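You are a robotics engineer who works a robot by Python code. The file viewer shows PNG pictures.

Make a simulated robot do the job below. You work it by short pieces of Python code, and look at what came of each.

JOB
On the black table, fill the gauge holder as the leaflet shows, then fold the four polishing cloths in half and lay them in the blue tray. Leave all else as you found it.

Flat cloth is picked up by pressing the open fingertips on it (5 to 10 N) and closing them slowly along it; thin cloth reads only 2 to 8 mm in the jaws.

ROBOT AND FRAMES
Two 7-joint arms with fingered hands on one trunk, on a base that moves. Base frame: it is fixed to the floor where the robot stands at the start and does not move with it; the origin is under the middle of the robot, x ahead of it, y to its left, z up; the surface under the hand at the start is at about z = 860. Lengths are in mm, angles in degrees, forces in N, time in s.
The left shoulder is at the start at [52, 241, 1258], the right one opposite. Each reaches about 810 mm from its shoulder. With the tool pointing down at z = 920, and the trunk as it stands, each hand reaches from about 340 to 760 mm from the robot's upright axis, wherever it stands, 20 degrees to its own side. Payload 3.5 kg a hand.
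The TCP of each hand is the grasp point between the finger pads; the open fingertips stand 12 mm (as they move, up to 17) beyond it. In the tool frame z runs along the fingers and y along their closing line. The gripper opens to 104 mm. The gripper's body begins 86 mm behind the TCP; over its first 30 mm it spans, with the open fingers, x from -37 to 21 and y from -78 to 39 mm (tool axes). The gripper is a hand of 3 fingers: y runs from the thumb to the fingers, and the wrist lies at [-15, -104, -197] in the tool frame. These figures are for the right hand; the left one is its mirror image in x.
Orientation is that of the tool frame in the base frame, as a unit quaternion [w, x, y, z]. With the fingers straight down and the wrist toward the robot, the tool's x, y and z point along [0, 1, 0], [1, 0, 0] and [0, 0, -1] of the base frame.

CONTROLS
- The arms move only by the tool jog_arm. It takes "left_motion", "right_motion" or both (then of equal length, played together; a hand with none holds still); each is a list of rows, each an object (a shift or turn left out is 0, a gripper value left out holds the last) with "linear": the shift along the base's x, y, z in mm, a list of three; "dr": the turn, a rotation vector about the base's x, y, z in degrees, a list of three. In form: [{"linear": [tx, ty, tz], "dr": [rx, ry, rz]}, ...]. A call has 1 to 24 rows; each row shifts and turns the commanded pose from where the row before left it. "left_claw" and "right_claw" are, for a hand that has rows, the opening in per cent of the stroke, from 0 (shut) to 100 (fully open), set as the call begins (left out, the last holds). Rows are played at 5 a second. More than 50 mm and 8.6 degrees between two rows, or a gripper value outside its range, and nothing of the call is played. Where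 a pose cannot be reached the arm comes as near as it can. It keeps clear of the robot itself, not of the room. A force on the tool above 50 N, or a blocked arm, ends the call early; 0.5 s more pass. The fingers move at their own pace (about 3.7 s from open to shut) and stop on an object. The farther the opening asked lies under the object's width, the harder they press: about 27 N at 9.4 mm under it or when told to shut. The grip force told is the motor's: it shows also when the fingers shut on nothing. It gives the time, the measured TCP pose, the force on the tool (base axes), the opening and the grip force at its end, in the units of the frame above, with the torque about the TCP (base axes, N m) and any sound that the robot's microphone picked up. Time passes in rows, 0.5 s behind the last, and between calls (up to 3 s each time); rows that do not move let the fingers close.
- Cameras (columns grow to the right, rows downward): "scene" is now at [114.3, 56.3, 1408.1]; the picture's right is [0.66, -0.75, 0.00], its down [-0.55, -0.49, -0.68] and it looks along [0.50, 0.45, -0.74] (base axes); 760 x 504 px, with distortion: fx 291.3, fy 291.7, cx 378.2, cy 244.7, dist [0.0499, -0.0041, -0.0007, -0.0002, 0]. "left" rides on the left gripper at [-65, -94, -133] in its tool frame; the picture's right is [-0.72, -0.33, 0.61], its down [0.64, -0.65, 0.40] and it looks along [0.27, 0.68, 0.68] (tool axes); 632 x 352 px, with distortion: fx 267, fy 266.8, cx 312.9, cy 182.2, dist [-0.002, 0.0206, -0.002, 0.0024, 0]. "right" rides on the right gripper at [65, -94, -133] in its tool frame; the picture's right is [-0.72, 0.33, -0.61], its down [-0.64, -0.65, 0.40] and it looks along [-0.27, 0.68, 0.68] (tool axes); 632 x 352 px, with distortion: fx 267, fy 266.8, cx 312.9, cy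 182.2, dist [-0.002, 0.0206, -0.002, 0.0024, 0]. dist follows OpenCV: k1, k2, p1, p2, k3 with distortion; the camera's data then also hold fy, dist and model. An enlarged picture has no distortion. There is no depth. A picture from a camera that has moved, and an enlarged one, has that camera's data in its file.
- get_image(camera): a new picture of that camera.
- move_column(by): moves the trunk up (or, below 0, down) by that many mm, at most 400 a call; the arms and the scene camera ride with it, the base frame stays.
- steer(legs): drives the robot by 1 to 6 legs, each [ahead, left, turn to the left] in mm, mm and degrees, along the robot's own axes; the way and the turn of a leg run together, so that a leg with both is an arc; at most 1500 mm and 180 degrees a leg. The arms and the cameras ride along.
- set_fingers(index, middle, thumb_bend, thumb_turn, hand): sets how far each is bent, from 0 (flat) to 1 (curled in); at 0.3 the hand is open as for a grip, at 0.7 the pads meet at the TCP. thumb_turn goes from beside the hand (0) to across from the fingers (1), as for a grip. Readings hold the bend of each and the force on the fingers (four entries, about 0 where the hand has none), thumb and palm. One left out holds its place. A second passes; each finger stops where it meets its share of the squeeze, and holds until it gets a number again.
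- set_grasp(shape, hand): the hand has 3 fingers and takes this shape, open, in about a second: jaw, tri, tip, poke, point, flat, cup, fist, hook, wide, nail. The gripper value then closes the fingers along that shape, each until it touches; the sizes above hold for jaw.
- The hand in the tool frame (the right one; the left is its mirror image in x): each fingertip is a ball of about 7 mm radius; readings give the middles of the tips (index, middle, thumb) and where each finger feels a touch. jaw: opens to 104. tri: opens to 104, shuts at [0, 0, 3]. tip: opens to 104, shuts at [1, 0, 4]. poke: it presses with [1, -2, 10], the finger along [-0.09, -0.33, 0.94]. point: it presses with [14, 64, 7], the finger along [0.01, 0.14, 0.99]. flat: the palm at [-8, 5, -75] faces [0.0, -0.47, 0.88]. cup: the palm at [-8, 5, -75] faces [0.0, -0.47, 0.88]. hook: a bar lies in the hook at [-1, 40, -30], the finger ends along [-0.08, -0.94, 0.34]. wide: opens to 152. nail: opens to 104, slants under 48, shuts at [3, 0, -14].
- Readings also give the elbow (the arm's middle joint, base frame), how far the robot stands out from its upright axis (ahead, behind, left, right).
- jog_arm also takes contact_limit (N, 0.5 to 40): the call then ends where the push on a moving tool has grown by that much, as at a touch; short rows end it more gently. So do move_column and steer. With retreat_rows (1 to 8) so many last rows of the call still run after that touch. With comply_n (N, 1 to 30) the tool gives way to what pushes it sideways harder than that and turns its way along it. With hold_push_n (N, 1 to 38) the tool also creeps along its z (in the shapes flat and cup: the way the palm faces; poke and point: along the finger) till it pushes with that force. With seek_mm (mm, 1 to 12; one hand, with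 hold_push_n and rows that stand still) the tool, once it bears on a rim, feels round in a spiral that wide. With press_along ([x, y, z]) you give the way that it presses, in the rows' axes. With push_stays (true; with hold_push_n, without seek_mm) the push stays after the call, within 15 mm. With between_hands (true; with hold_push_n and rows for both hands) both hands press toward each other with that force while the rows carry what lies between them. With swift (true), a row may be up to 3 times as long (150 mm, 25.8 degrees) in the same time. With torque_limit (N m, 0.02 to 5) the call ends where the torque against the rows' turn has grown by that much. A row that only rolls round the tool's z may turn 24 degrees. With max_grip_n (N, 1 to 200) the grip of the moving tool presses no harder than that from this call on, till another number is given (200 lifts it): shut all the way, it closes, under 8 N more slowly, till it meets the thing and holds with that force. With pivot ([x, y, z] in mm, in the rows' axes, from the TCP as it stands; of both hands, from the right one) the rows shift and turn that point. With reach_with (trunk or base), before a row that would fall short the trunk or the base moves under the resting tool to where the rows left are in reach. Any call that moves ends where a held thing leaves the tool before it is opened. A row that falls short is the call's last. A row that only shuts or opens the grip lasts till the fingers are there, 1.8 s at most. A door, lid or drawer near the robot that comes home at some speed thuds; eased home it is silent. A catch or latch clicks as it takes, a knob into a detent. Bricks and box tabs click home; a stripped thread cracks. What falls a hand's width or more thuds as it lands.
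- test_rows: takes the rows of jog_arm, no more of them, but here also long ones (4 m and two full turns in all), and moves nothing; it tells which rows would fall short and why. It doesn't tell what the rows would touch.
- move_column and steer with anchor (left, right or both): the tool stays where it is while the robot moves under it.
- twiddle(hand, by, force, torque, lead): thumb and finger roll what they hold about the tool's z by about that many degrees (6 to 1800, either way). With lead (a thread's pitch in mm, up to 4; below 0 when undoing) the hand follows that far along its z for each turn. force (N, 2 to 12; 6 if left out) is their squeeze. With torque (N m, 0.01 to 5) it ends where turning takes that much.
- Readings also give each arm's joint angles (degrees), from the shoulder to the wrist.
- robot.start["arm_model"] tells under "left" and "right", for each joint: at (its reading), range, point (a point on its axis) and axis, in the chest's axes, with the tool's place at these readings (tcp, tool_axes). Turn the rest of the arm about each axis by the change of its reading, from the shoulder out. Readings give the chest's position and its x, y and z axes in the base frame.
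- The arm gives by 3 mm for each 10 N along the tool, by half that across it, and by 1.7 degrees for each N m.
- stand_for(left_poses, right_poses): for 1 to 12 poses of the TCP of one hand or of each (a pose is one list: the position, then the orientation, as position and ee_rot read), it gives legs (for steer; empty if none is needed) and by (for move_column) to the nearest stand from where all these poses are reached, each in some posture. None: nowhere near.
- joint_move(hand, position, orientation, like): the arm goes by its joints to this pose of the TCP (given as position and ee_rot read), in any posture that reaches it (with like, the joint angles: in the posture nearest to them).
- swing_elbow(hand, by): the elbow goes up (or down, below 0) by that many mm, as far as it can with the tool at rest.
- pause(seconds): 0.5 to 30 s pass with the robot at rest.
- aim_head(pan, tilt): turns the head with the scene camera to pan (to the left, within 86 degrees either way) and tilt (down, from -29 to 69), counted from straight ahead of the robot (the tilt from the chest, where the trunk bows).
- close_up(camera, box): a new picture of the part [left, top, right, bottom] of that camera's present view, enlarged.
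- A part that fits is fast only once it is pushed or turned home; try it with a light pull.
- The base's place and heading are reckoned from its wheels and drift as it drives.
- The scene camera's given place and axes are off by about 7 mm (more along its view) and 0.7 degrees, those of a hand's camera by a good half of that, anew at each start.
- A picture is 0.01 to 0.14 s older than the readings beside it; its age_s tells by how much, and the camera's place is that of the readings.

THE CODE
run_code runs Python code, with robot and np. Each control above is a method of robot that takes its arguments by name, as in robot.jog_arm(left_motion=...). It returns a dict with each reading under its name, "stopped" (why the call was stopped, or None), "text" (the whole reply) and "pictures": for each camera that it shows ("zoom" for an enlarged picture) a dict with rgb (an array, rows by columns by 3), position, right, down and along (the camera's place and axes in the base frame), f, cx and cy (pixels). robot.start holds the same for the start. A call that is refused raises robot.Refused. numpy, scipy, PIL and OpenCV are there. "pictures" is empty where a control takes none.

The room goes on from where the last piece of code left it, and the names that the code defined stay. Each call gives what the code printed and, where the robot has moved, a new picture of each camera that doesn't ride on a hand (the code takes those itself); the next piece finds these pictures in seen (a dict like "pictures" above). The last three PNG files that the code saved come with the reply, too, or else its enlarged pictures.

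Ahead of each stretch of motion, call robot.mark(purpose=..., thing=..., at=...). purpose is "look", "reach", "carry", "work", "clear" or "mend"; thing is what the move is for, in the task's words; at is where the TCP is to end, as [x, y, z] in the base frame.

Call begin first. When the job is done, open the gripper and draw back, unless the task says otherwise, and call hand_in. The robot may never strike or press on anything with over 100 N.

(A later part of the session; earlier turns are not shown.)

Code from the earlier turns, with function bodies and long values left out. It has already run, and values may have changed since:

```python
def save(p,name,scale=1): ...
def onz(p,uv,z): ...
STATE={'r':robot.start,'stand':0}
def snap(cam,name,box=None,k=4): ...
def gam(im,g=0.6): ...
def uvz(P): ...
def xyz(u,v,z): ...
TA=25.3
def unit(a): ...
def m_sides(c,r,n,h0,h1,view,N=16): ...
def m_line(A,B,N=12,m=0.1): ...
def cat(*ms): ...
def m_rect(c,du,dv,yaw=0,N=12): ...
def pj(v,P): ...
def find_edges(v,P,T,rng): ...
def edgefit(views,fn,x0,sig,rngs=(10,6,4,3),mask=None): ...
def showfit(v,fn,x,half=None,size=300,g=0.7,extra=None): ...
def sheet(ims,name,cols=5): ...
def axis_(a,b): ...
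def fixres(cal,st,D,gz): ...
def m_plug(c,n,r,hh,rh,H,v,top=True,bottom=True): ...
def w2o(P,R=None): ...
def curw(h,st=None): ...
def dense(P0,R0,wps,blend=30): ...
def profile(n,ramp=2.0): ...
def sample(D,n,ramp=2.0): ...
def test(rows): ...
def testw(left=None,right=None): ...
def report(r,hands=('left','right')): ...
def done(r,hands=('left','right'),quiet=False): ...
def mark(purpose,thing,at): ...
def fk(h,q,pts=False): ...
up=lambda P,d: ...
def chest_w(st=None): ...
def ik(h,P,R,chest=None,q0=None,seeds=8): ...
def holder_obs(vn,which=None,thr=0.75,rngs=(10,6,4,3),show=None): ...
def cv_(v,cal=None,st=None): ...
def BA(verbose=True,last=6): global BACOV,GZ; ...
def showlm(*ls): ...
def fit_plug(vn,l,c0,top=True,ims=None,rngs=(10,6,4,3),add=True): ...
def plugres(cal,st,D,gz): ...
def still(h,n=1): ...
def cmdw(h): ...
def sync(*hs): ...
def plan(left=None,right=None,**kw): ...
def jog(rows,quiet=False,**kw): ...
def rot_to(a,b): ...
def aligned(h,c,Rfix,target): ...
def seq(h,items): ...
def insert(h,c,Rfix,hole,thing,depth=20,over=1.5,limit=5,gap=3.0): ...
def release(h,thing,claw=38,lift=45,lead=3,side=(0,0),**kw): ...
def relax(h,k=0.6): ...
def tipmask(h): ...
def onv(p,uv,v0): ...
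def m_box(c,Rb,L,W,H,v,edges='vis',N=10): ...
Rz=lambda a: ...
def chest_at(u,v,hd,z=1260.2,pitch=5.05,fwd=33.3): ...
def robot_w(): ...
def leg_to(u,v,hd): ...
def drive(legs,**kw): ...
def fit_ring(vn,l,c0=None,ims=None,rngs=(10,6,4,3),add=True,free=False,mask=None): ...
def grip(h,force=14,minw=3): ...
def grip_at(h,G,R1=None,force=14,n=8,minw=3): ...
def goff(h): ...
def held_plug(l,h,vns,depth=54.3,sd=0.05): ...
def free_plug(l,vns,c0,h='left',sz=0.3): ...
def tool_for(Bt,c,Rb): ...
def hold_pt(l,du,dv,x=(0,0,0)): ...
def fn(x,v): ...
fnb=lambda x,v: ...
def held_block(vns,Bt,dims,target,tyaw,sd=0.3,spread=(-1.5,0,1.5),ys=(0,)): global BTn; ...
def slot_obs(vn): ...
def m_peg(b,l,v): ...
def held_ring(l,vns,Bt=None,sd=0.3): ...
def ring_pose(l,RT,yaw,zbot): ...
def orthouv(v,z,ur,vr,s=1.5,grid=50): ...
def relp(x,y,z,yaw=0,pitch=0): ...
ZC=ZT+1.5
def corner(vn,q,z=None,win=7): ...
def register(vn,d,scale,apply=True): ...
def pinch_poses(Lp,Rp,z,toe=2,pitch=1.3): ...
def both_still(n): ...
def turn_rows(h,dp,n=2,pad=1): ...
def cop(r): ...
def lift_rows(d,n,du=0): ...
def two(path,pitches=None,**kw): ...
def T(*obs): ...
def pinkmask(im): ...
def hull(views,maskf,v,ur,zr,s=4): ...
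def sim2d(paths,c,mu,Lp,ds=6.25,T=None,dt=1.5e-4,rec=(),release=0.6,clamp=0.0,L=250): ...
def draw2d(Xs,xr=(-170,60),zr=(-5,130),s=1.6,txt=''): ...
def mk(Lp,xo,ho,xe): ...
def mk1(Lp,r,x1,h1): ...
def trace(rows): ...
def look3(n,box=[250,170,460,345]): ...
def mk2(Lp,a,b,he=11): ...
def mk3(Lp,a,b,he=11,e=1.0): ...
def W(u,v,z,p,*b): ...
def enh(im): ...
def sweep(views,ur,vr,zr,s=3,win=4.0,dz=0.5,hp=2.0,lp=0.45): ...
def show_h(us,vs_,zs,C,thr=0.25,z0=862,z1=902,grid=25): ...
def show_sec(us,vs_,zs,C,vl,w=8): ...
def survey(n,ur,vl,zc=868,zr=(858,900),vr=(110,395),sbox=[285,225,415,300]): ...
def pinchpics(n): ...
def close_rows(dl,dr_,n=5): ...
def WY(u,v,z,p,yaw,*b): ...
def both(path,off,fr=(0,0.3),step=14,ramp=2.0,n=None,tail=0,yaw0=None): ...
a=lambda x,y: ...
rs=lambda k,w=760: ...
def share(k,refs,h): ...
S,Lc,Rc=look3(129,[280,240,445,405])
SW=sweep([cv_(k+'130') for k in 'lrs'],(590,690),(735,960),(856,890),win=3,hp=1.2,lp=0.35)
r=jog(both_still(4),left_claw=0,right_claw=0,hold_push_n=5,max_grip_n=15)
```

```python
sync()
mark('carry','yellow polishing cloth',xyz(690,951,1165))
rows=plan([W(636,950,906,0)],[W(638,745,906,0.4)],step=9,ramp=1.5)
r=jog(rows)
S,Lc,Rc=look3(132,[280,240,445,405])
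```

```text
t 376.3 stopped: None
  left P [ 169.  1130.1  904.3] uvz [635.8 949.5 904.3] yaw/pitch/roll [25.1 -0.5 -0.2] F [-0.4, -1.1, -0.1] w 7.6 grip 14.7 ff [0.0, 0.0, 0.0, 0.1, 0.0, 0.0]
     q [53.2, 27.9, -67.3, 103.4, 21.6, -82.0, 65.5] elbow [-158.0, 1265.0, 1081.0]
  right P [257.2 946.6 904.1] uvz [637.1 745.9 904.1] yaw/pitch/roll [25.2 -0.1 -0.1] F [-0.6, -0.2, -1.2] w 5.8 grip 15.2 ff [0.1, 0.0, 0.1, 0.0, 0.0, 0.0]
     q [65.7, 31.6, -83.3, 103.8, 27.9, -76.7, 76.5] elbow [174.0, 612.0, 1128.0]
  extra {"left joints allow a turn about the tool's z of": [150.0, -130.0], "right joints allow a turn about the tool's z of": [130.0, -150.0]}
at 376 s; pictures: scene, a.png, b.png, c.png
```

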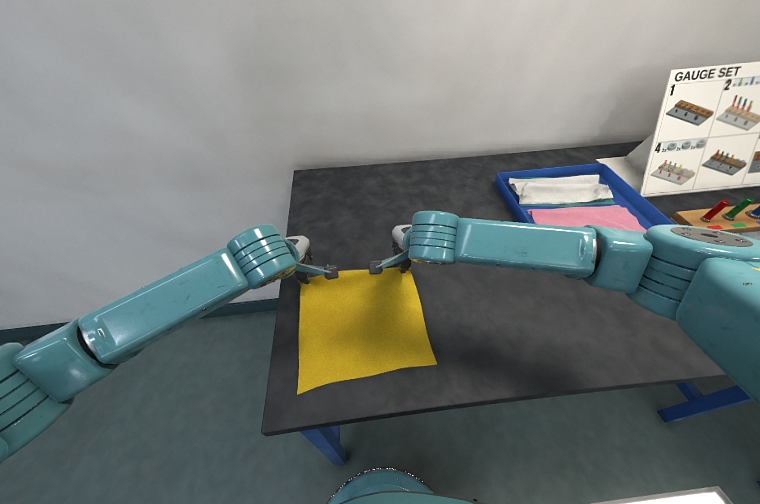

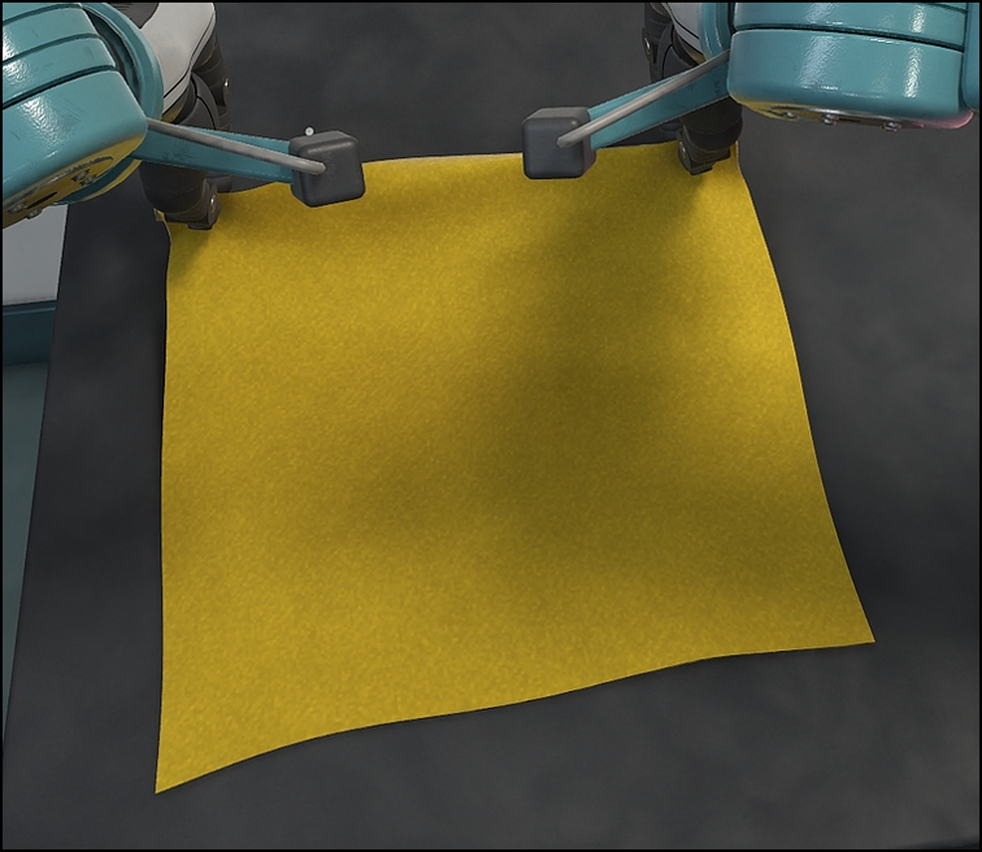

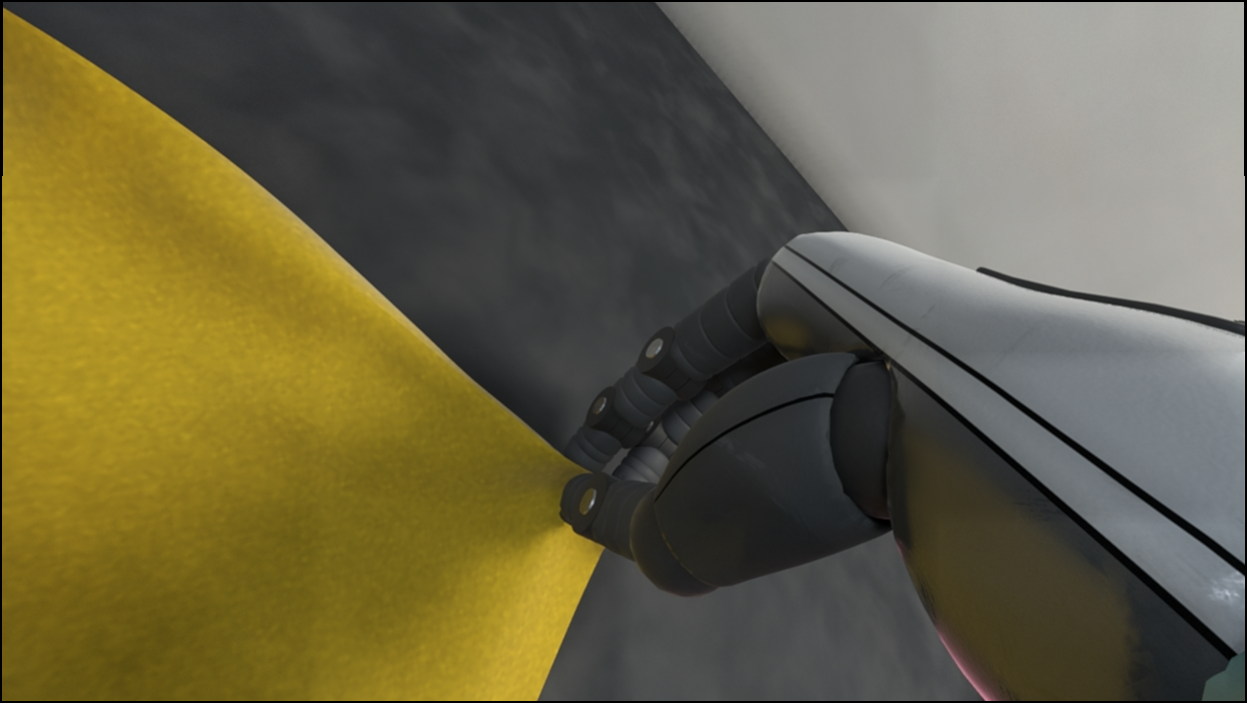

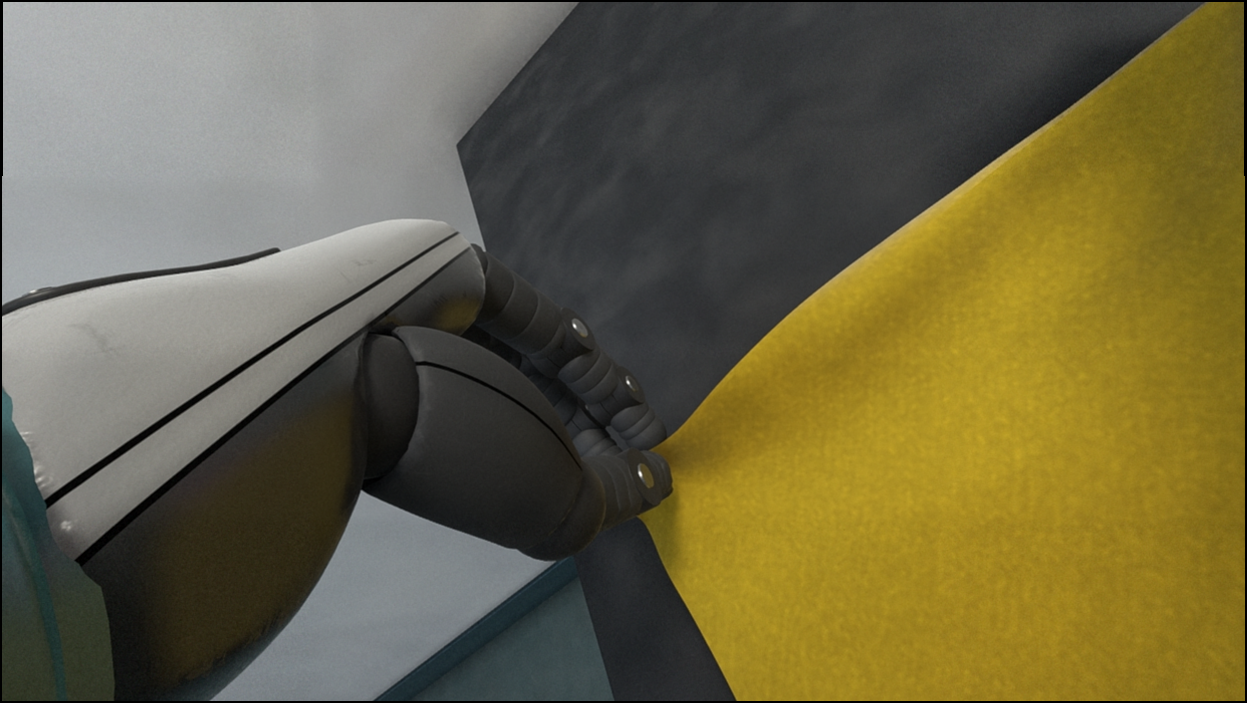

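```python
rows=both([(642,950,1010,1,70),(738,952,1165,2)],(0,-204,-9),fr=(0,0.5),step=17,ramp=4)
trace(rows);print(len(rows['left_motion']),test(rows))
mark('carry','yellow polishing cloth',xyz(738,952,1165))
r=jog(rows)
S,Lc,Rc=look3(133,[250,125,440,265])
```

```text
[(636, 910, 2, 0, 205), (637, 917, 2, 0, 205), (637, 929, 2, -1, 205), (638, 945, 2, -2, 205), (639, 961, 1, -3, 205), (641, 976, 1, -4, 205), (644, 992, 1, -6, 204), (648, 1007, 0, -7, 204), (653, 1022, 0, -8, 204), (659, 1036, 0, -9, 204), (667, 1050, 0, -9, 204), (675, 1064, 0, -9, 204), (684, 1077, 0, -9, 204), (692, 1091, 0, -9, 204), (701, 1105, 0, -9, 204), (709, 1118, 0, -9, 204), (718, 1132, 0, -9, 204), (726, 1146, 0, -9, 204), (732, 1155, 0, -9, 204), (736, 1162, 0, -9, 204), (738, 1165, 0, -9, 204)]
21 every row is in reach
t 381.1 stopped: None
  left P [ 260.7 1175.7 1163.2] uvz [ 738.1  951.6 1163.2] yaw/pitch/roll [25.1  1.9 -0.2] F [-0.4, -0.4, -0.5] w 7.6 grip 14.4 ff [0.0, 0.0, 0.1, 0.0, 0.1, 0.0]
     q [84.5, 17.2, -53.7, 82.8, 41.6, -96.2, 46.9] elbow [-66.0, 1253.0, 1221.0]
  right P [ 346.2  992.4 1153.9] uvz [ 737.1  749.2 1153.9] yaw/pitch/roll [25.3  1.7  0.1] F [-0.7, 0.0, -0.7] w 5.8 grip 14.7 ff [0.0, 0.1, 0.1, 0.1, 0.0, 0.0]
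     q [92.3, 22.4, -68.6, 83.7, 52.3, -88.3, 54.5] elbow [202.0, 673.0, 1255.0]
  extra {"left joints allow a turn about the tool's z of": [90.0, -80.0], "right joints allow a turn about the tool's z of": [80.0, -90.0]}
at 383 s; pictures: scene, a.png, b.png, c.png
```

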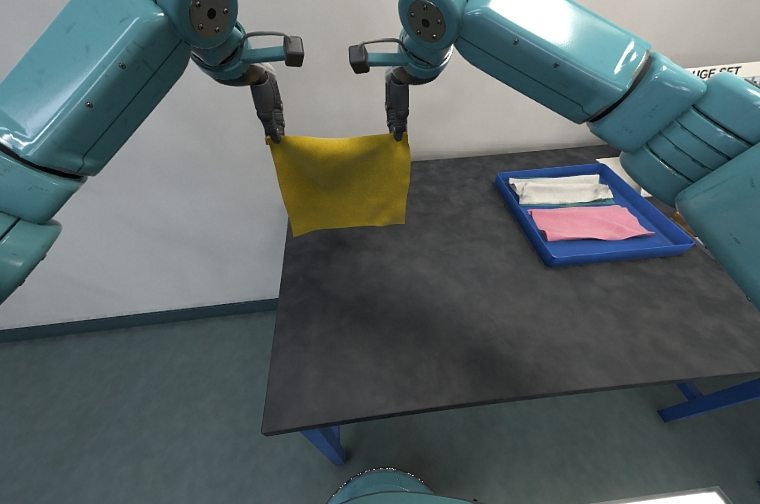

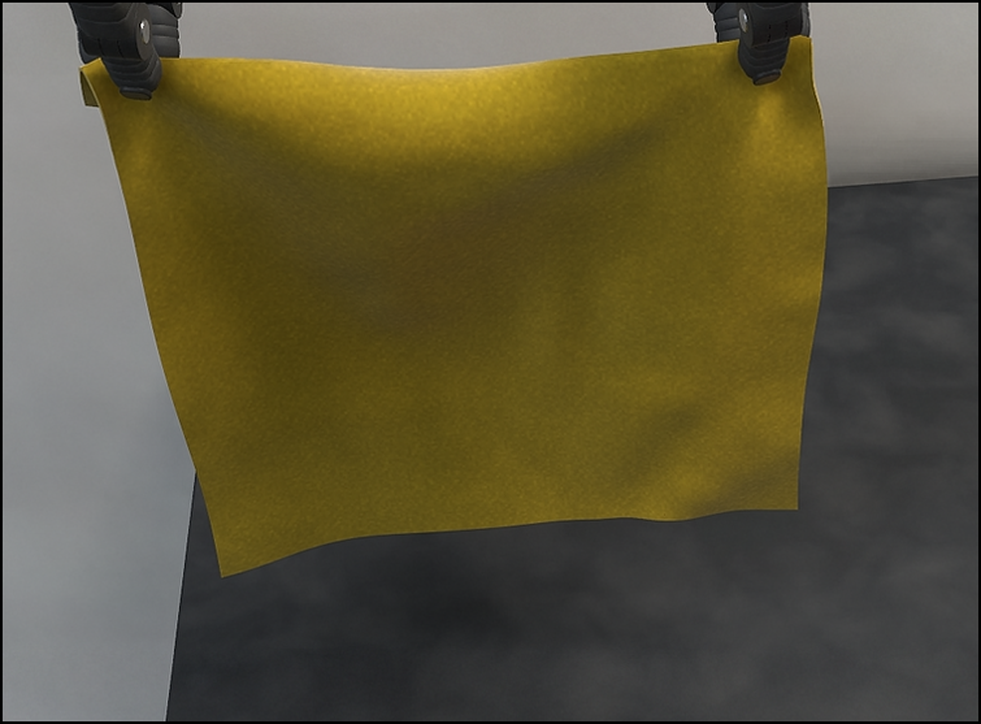

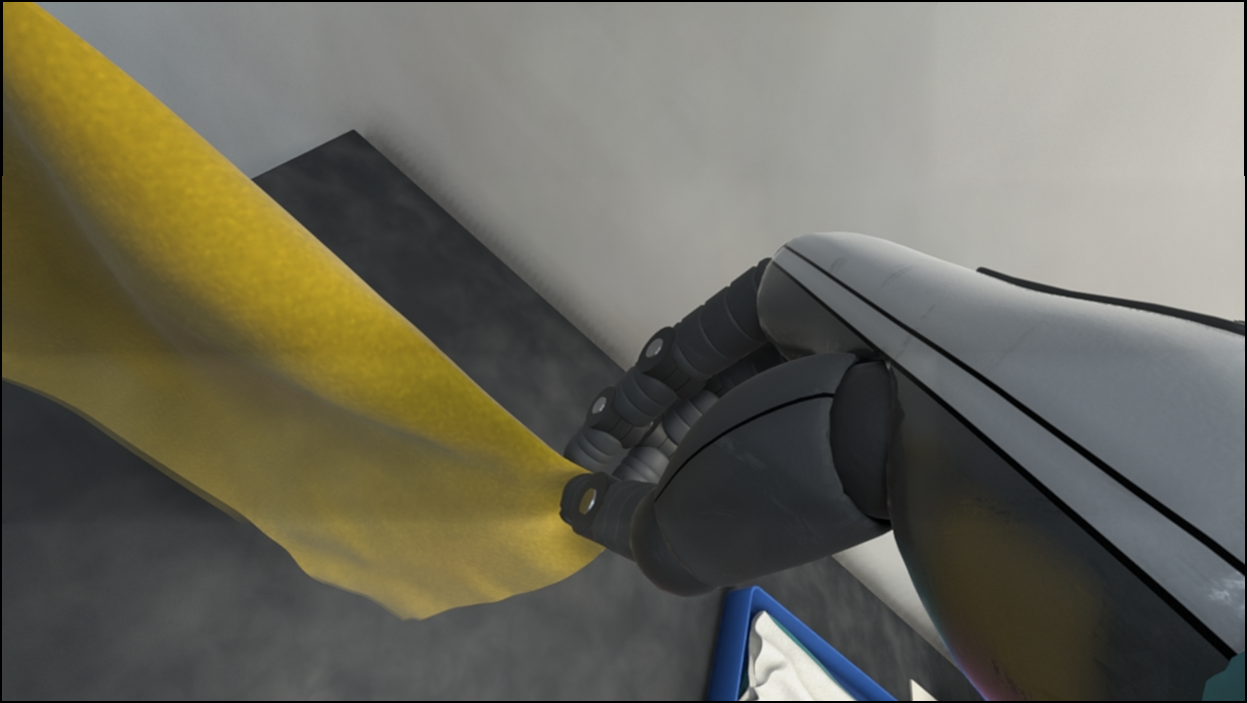

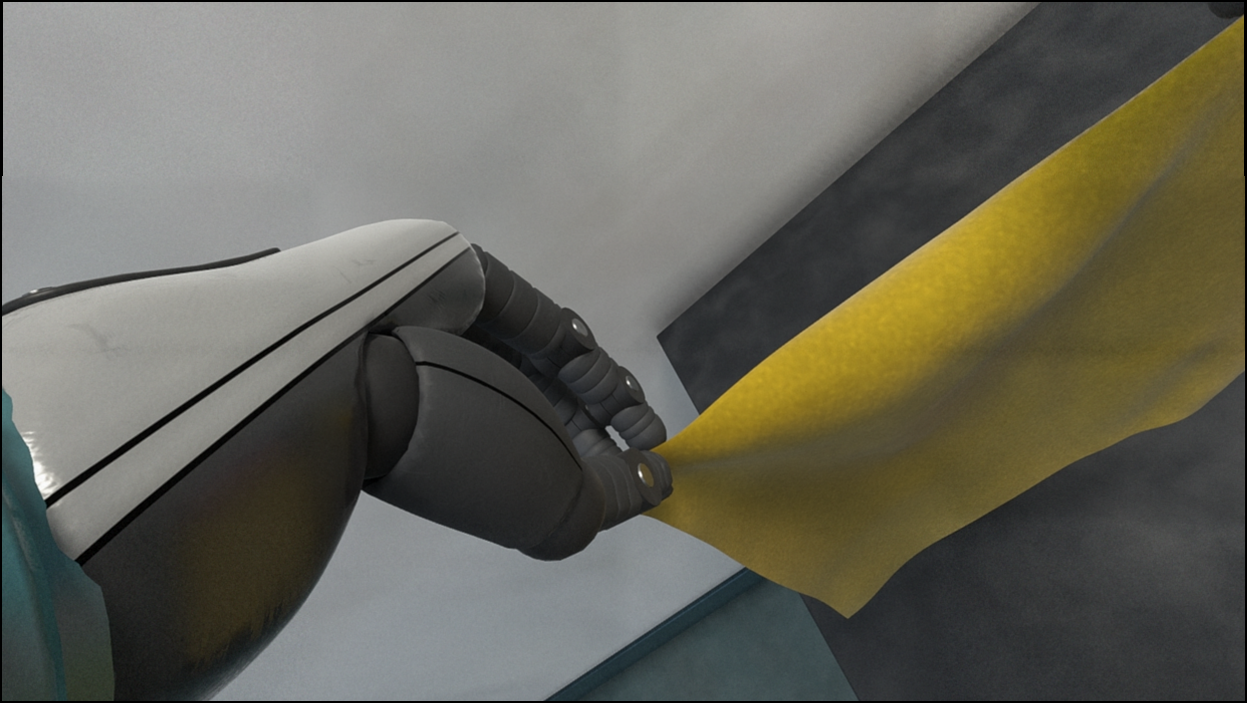

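```python
print('BL',T((S,a(221,577)),(Lc,(847,618))))
print('BR',T((S,a(798,509)),(Rc,(410,619))))
register('s123',{'tabBL':(561,329),'yBR':(788,517),'yBL':(572,541),'foot':(1151,310)},1)
sync();print(uvz(curw('left')[0]),uvz(curw('right')[0]),uvz(robot_w()[0]),robot_w()[1]-TA)
snap('scene','s134',[255,120,295,160],6);snap('scene','s134b',[380,115,420,155],6)
sheet([gam(cv_('s134')['rgb'],0.7),gam(cv_('s134b')['rgb'],0.7)],'a.png',2)
```

```text
BL (array([726.4, 974. , 935.3]), [0.1, 0.1])
BR (array([733.6, 721.4, 934.8]), [2.1, 2.1])
stand 10 [0.68, -2.87, 0.17] -> [0.99, -4.01, 0.18] {'tabBL': [-0.4, 3.2], 'yBR': [-0.2, 1.0], 'yBL': [0.3, -1.0], 'foot': [0.3, -4.2]}
[ 737.9  950.5 1163.2] [ 736.9  748.2 1153.9] [131.1 852.8   0. ] 0.0789989760065204
at 383 s; pictures: a.png
```

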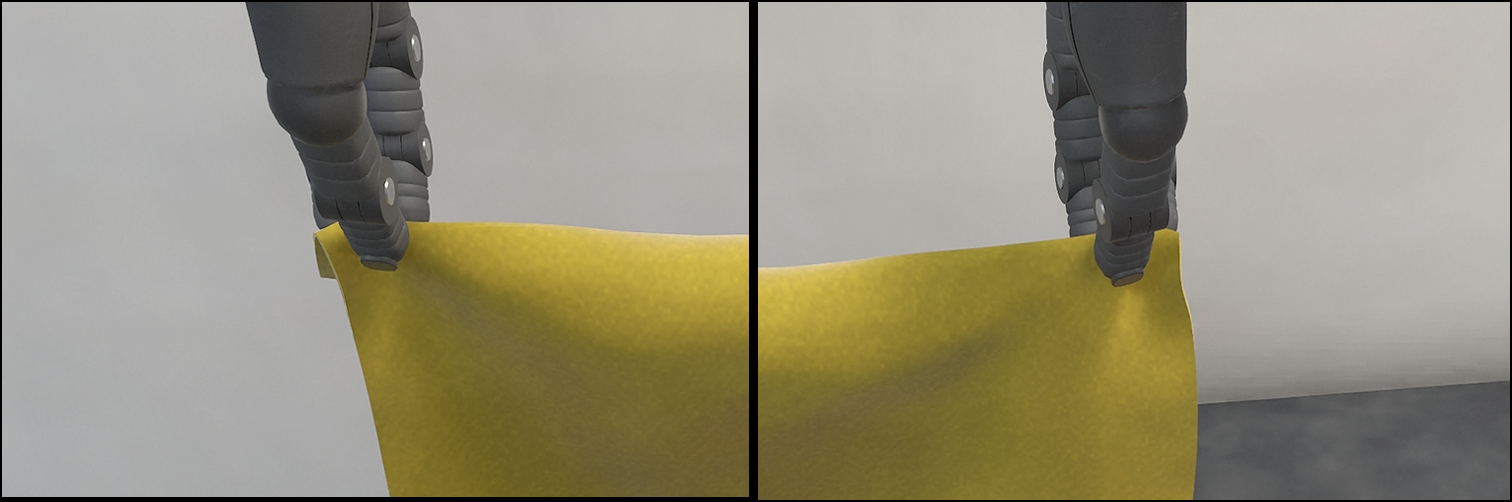

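```python
tot=leg_to(205,262,0);l1=leg_to(137,590,robot_w()[1]-TA)
l2=[round(tot[0]-l1[0],1),round(tot[1]-l1[1],1),0];print(tot,l1,l2)
mark('carry','yellow polishing cloth',xyz(812,358,1163))
r=drive([l1,l2])
robot.get_image(camera='scene')
snap('scene','s135',None,2);save(cv_('s135'),'a.png',1)
```

```text
[73.5, -590.8, -0.1] [5.5, -262.8, 0.0] [68.0, -328.0, 0]
t 386.6 stopped: None
  left P [ 578.1  681.4 1163.1] uvz [ 813.9  368.9 1163.1] yaw/pitch/roll [25.7  2.  -0.1] F [-0.7, -0.7, -0.3] w 7.6 grip 14.8 ff [0.1, 0.0, 0.0, 0.0, 0.0, 0.0]
     q [84.5, 17.2, -53.7, 82.8, 41.6, -96.2, 46.9] elbow [249.0, 754.9, 1221.0]
  right P [ 665.9  498.8 1153.3] uvz [ 815.2  166.4 1153.3] yaw/pitch/roll [25.9  1.7  0.1] F [-0.4, 0.8, -0.3] w 5.8 grip 14.7 ff [0.1, 0.1, 0.1, 0.0, 0.1, 0.0]
     q [92.3, 22.4, -68.6, 83.7, 52.2, -88.3, 54.5] elbow [522.0, 179.0, 1255.0]
robot uv [206.3 263.5   0. ] heading 0.4 chest [100.7, 342.2, 1260.3]
at 388 s; pictures: scene, a.png
```

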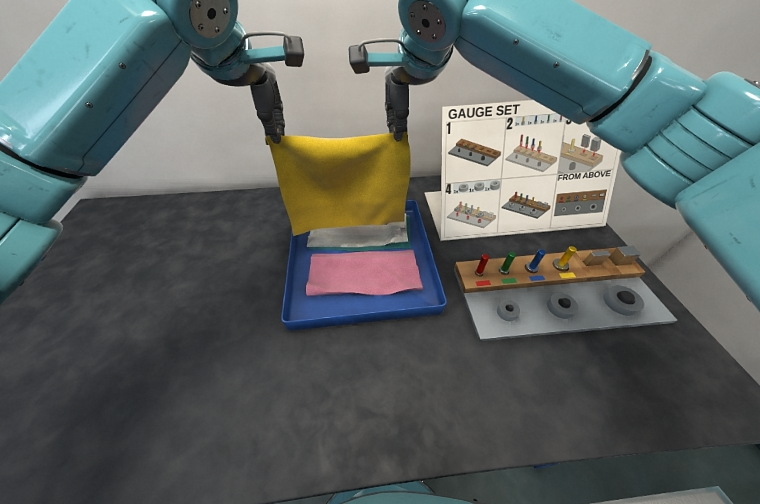

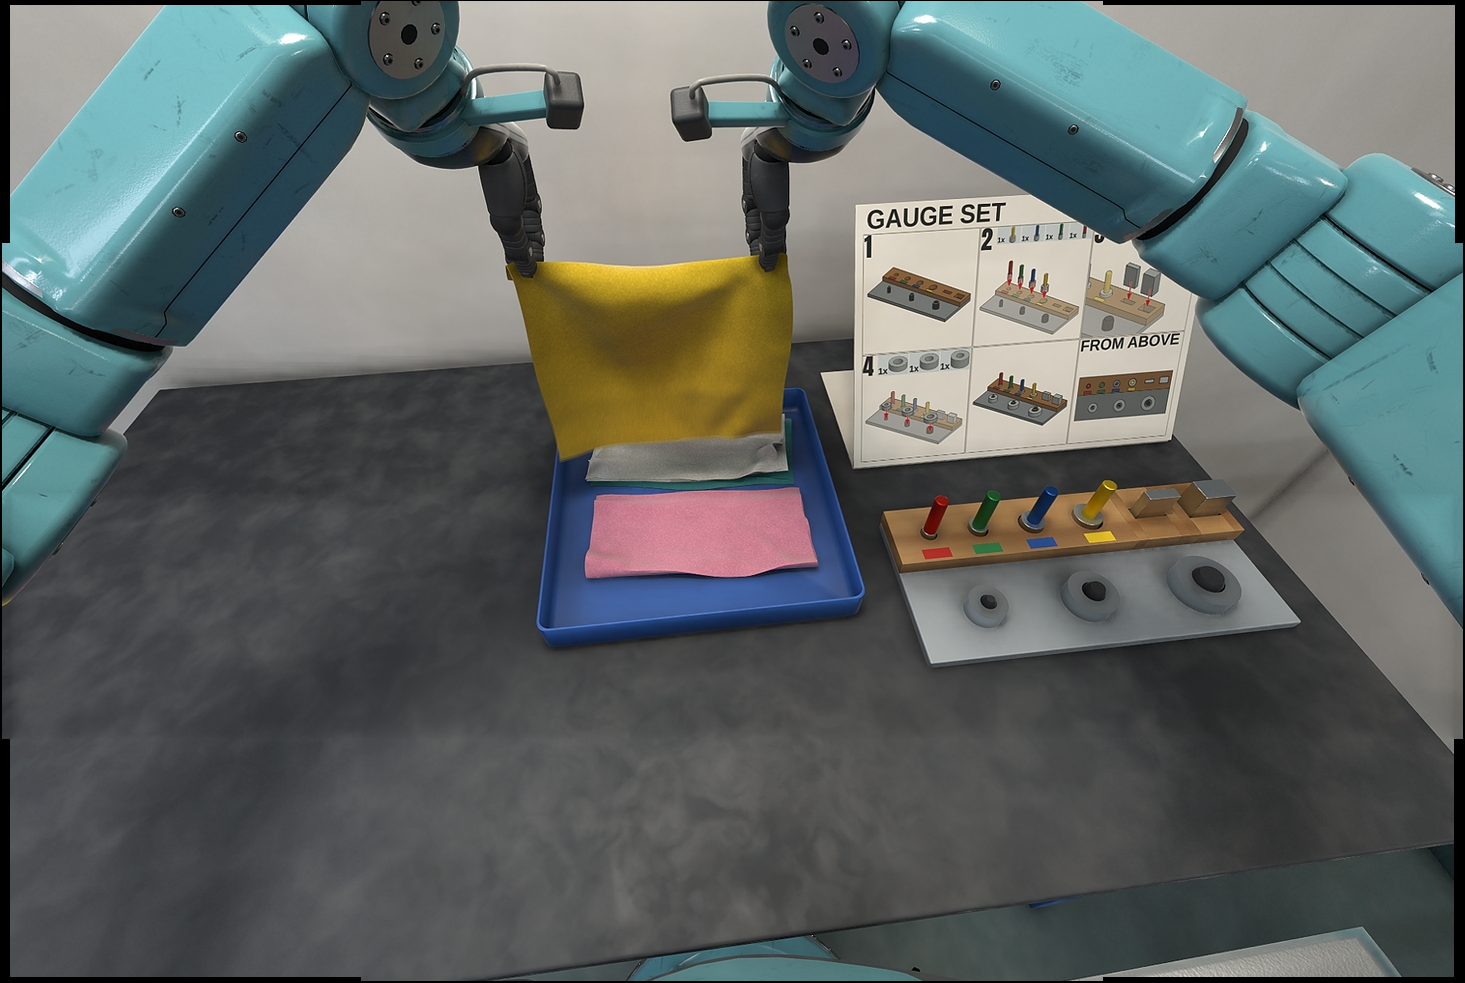

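```python
register('s135',{'tabBL':(159,390),'leafFL':(854,468),'foot':(820,372)},1)
sync();print(uvz(curw('left')[0]),uvz(curw('right')[0]),uvz(robot_w()[0]),robot_w()[1]-TA)
S,Lc,Rc=look3(136,[255,125,455,345])
```

```text
stand 11 [2.56, -3.01, 0.18] -> [2.43, 1.73, 0.35] {'tabBL': [-0.1, 1.1], 'leafFL': [0.4, -0.6], 'foot': [-0.2, -0.3]}
[ 815.5  375.1 1163.1] [ 817.4  172.5 1153.3] [208.2 267.9   0. ] 0.5468930915877515
at 388 s; pictures: a.png, b.png, c.png
```

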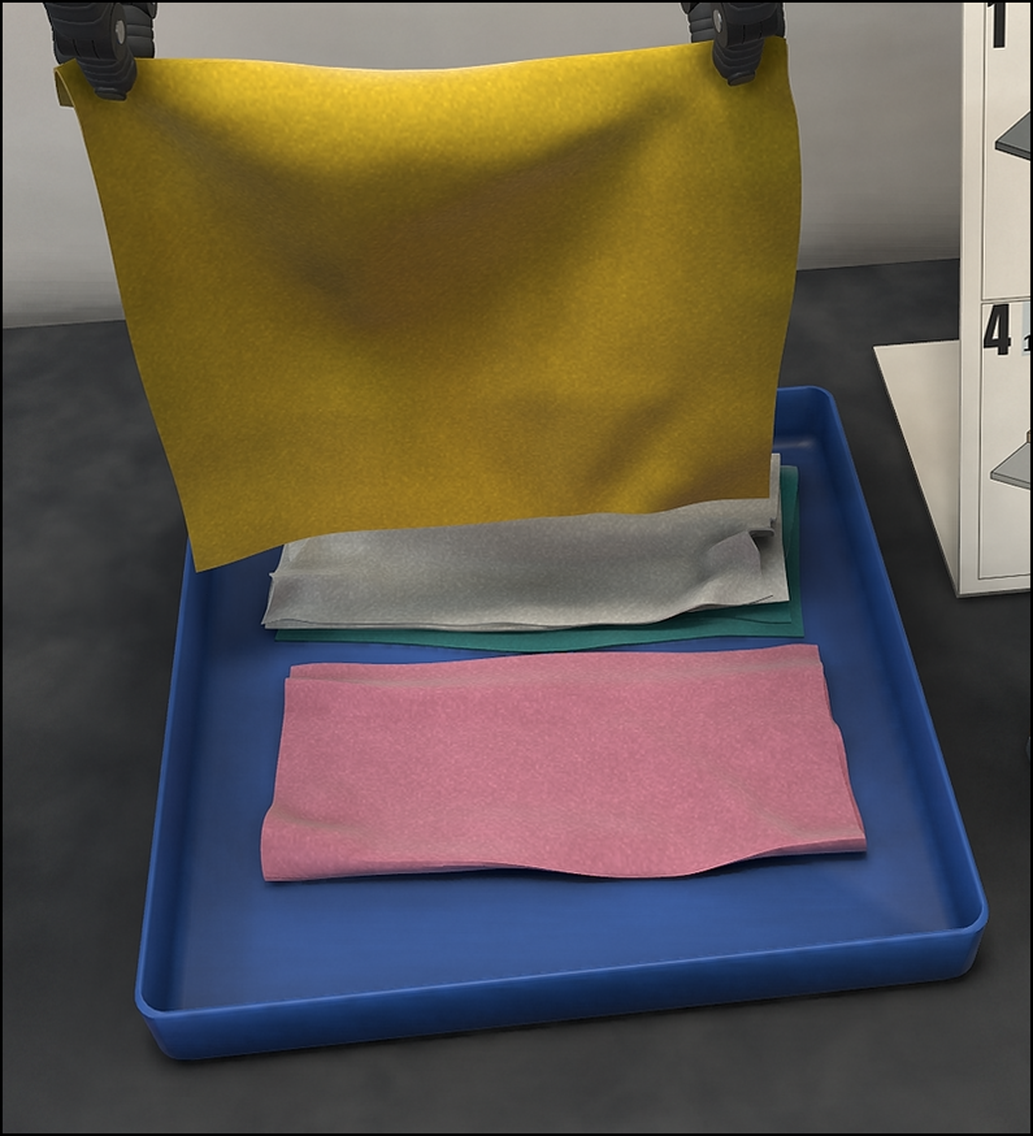

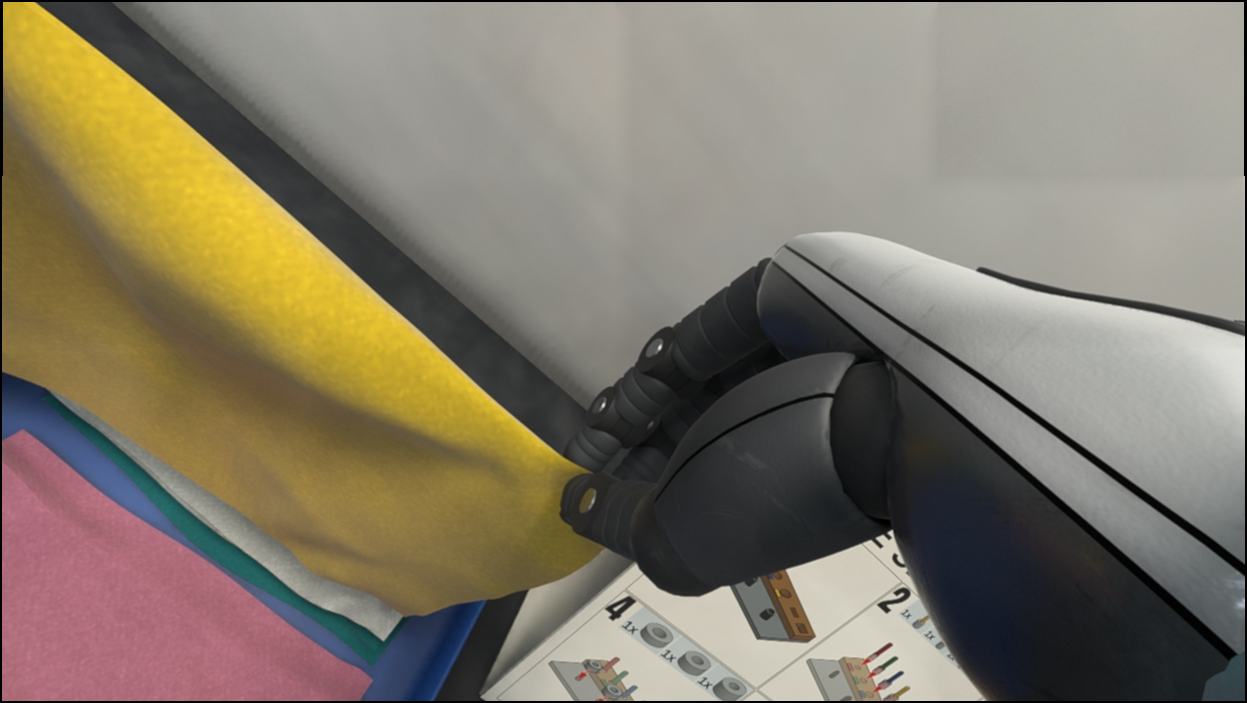

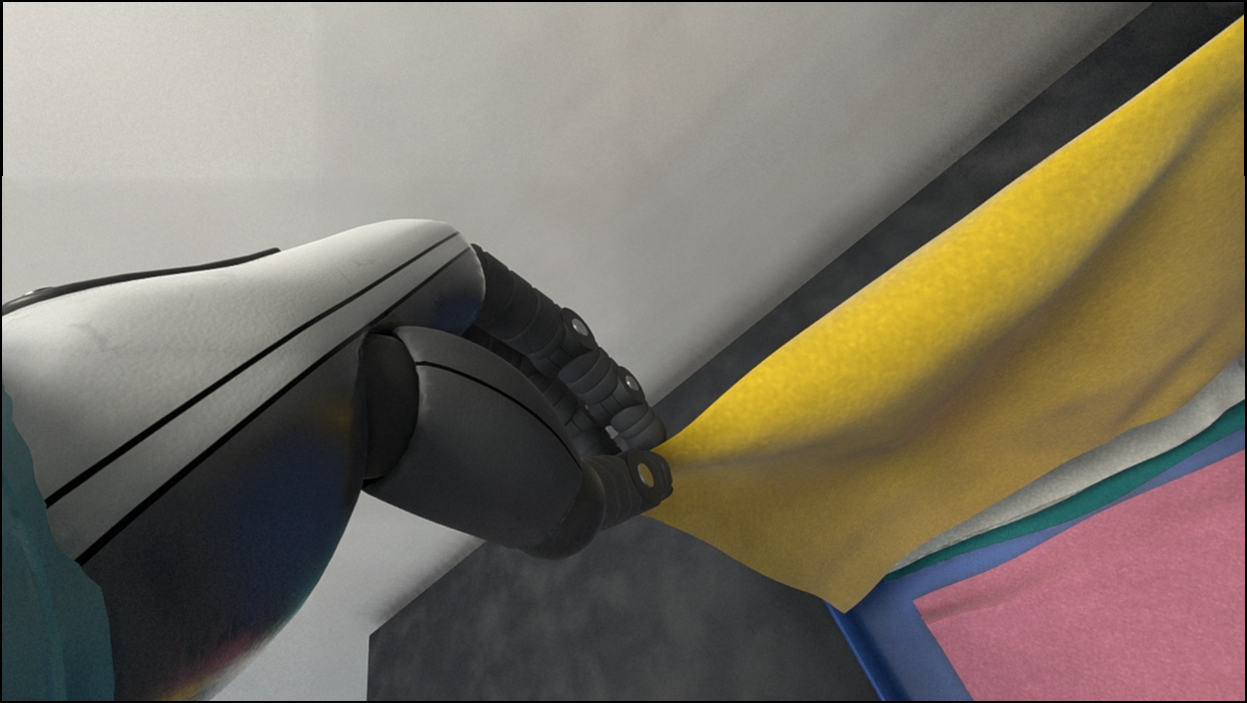

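```python
print('BL',T((S,a(195,572)),(Lc,(845,612))))
print('BR',T((S,a(769,497)),(Rc,(412,615))))
for k,q in dict(pFL=(291,663),pFR=(817,645),pNL=(266,881),pNR=(866,852),whiteL=(265,627),whiteR=(790,601)).items(): print(k,uvz(onz(S,np.array(a(*q)),867)).round(0))
for k,q in dict(rimNL=(140,1003),rimNR=(980,920),rimFR=(825,388)).items(): print(k,uvz(onz(S,np.array(a(*q)),895)).round(0))
rows=both([(815,358,1128,2,15),(800,357,1099,2,12),(768,357,1072,2,25),(674,357,976,2)],(0,-203,-9),fr=(0,0.3),step=14,ramp=3)
trace(rows);print(len(rows['left_motion']),test(rows))
```

```text
BL (array([806.4, 397.2, 935.4]), [0.8, 0.8])
BR (array([814.1, 147.3, 942.6]), [2.0, 2.0])
pFL [809. 370. 867.]
pFR [790. 126. 867.]
pNL [693. 376. 867.]
pNR [676. 129. 867.]
whiteL [833. 382. 867.]
whiteR [818. 134. 867.]
rimNL [628. 414. 895.]
rimNR [624.  99. 895.]
rimFR [938.  95. 895.]
[(815, 1160, 2, -10, 203), (815, 1153, 2, -10, 203), (815, 1142, 1, -10, 203), (814, 1130, 1, -9, 203), (810, 1118, 0, -9, 203), (803, 1106, 0, -9, 203), (795, 1096, 0, -9, 203), (786, 1087, 0, -9, 203), (775, 1078, 0, -9, 203), (766, 1069, 0, -9, 203), (756, 1060, 0, -9, 203), (747, 1050, 0, -9, 203), (737, 1041, 0, -9, 203), (728, 1031, 0, -9, 203), (719, 1022, 0, -9, 203), (709, 1012, 0, -9, 203), (700, 1003, 0, -9, 203), (691, 993, 0, -9, 203), (682, 984, 0, -9, 203), (676, 979, 0, -9, 203), (674, 976, 0, -9, 203)]
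21 every row is in reach
at 388 s; pictures: scene
```

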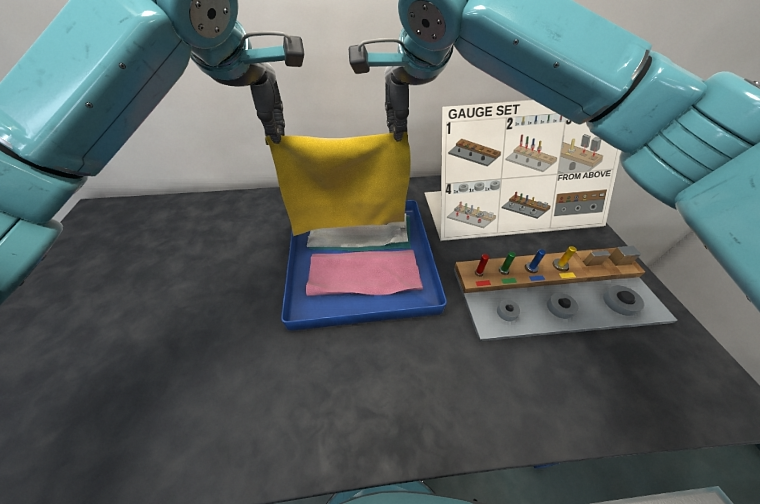

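```python
rows=both([(807,358,1128,2,15),(791,357,1099,2,12),(759,357,1072,2,25),(668,357,980,2)],(-3,-203,-11),fr=(0,0.3),step=14,ramp=3)
mark('work','yellow polishing cloth',xyz(668,357,980))
r=jog(rows)
S,Lc,Rc=look3(137,[265,190,455,345])
```

```text
t 392.3 stopped: None
  left P [450.7 608.2 979.8] uvz [667.4 357.3 979.8] yaw/pitch/roll [25.4  1.9 -0.2] F [-0.1, -1.0, 0.4] w 7.6 grip 14.8 ff [0.0, 0.0, 0.1, 0.1, 0.0, 0.0]
     q [56.8, 28.2, -65.4, 120.3, 23.6, -98.2, 69.7] elbow [166.0, 773.0, 1095.0]
  right P [535.1 423.7 968.9] uvz [664.8 154.4 968.9] yaw/pitch/roll [25.1  1.8  0.1] F [-0.2, -0.3, -0.1] w 5.8 grip 14.8 ff [0.0, 0.1, 0.1, 0.0, 0.0, 0.0]
     q [68.5, 38.2, -80.5, 123.5, 30.1, -90.0, 81.8] elbow [501.0, 86.0, 1148.0]
  extra {"left joints allow a turn about the tool's z of": [230.0, -90.0], "right joints allow a turn about the tool's z of": [90.0, -240.0]}
at 392 s; pictures: scene, a.png, b.png, c.png
```

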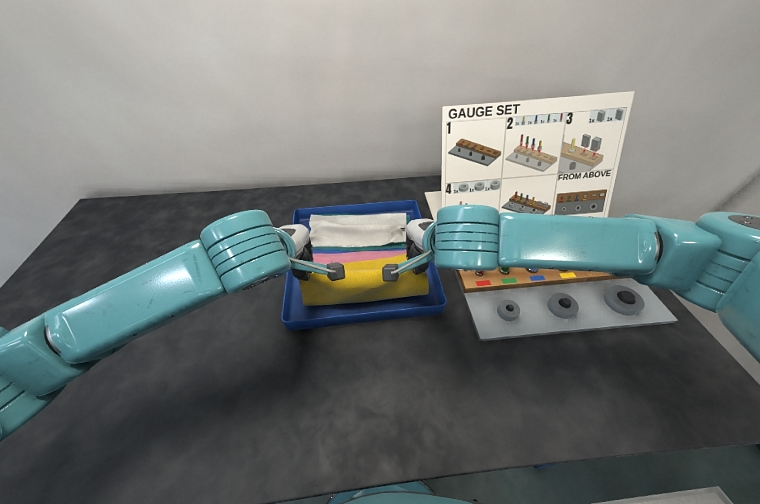

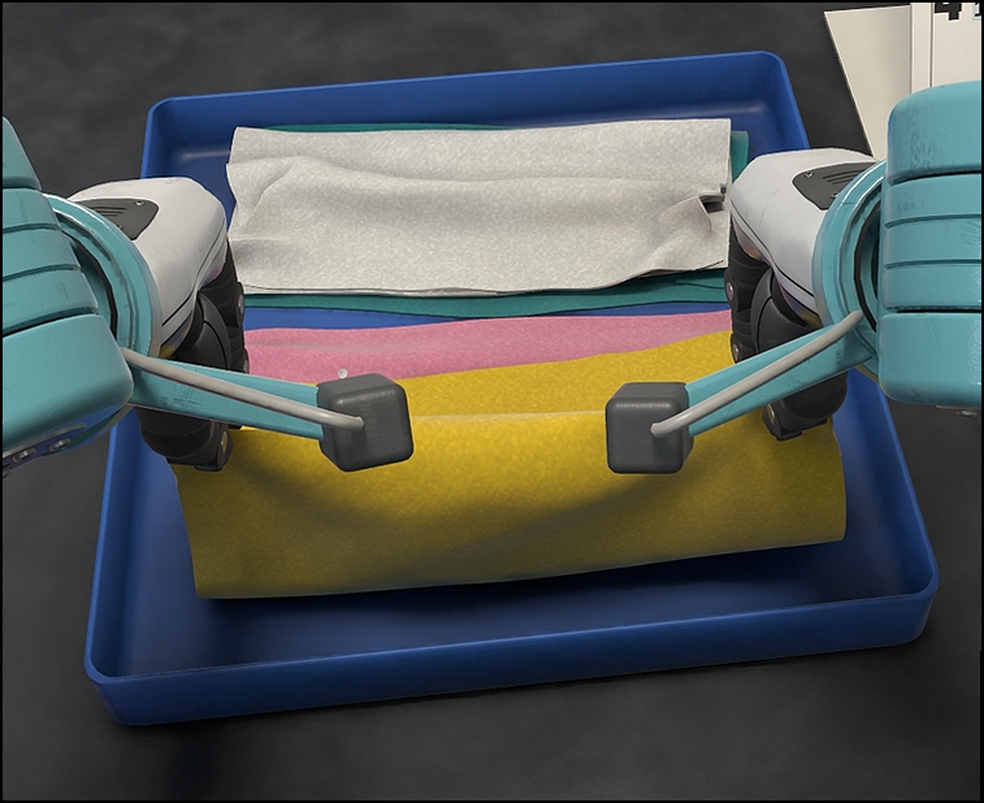

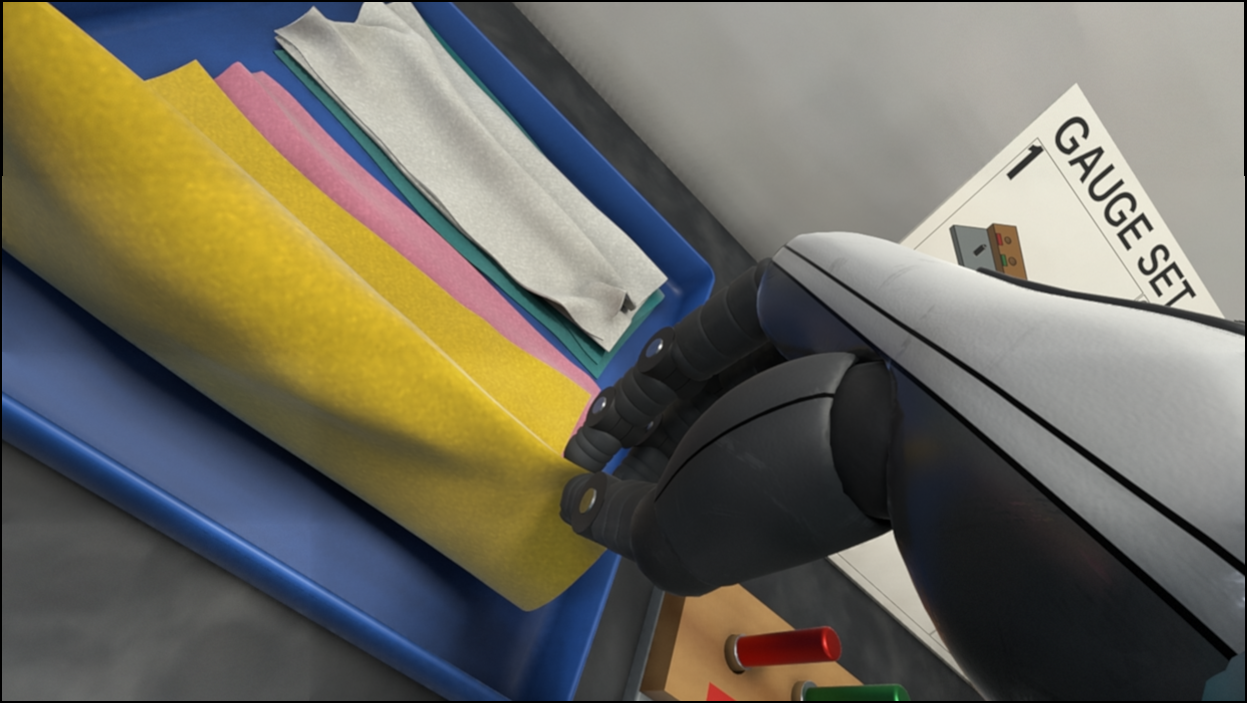

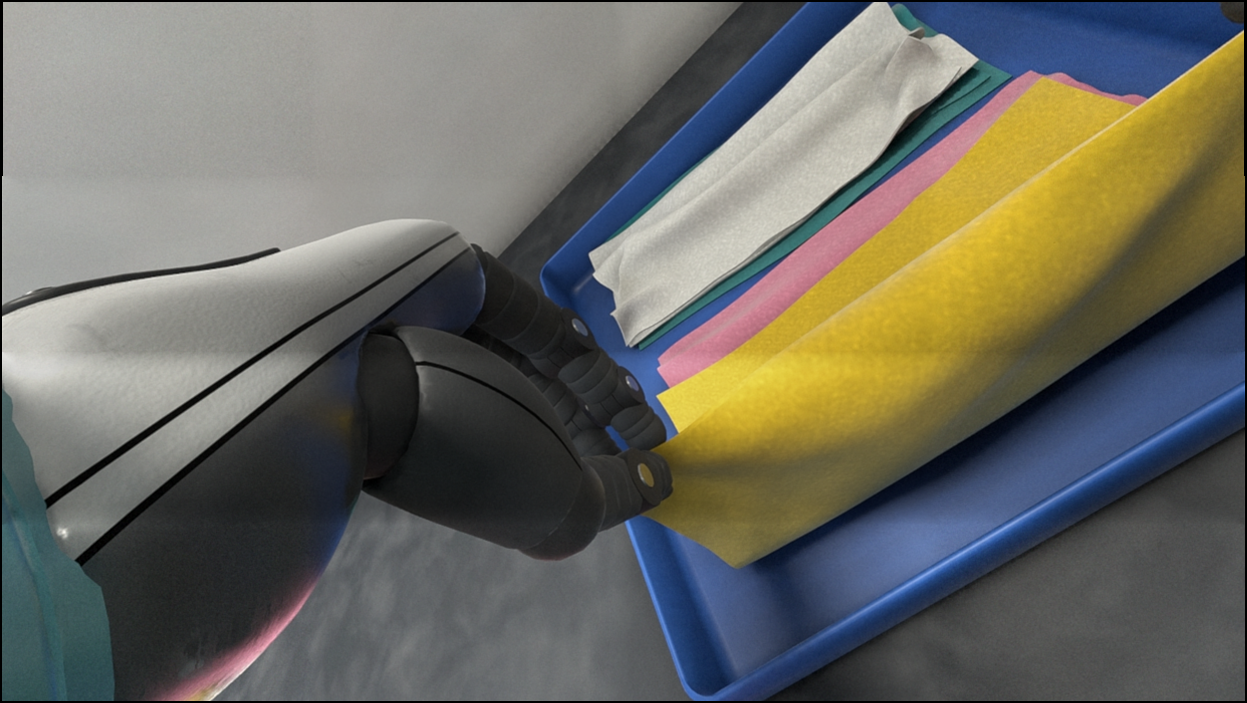

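```python
print('BL',T((Rc,(195,60)),(Lc,(657,395))))
print('BR',T((Rc,(593,393)),(Lc,(1044,77))))
for q in((230,105),(290,163),(380,235),(450,295),(520,348)): print(uvz(onz(Rc,np.array(q,float),869)).round(0),end=' ')
print()
snap('right','r138',[0,0,330,352],4);snap('left','l138',[290,0,632,352],4);snap('scene','s138',[290,235,440,320],6)
SW=sweep([cv_(k+'138') for k in 'lrs'],(635,800),(135,390),(858,990),win=3,hp=1.2,lp=0.35,dz=0.75)
sheet(show_sec(*SW,[330,295,260,225,190],w=6),'b.png',3)
```

```text
BL (array([778.9, 378.8, 872.6]), [0.2, 0.2])
BR (array([775.1, 132.4, 875.7]), [1.1, 1.1])
[774. 357. 869.] [770. 322. 869.] [772. 272. 869.] [771. 227. 869.] [773. 181. 869.]
at 392 s; pictures: b.png
```

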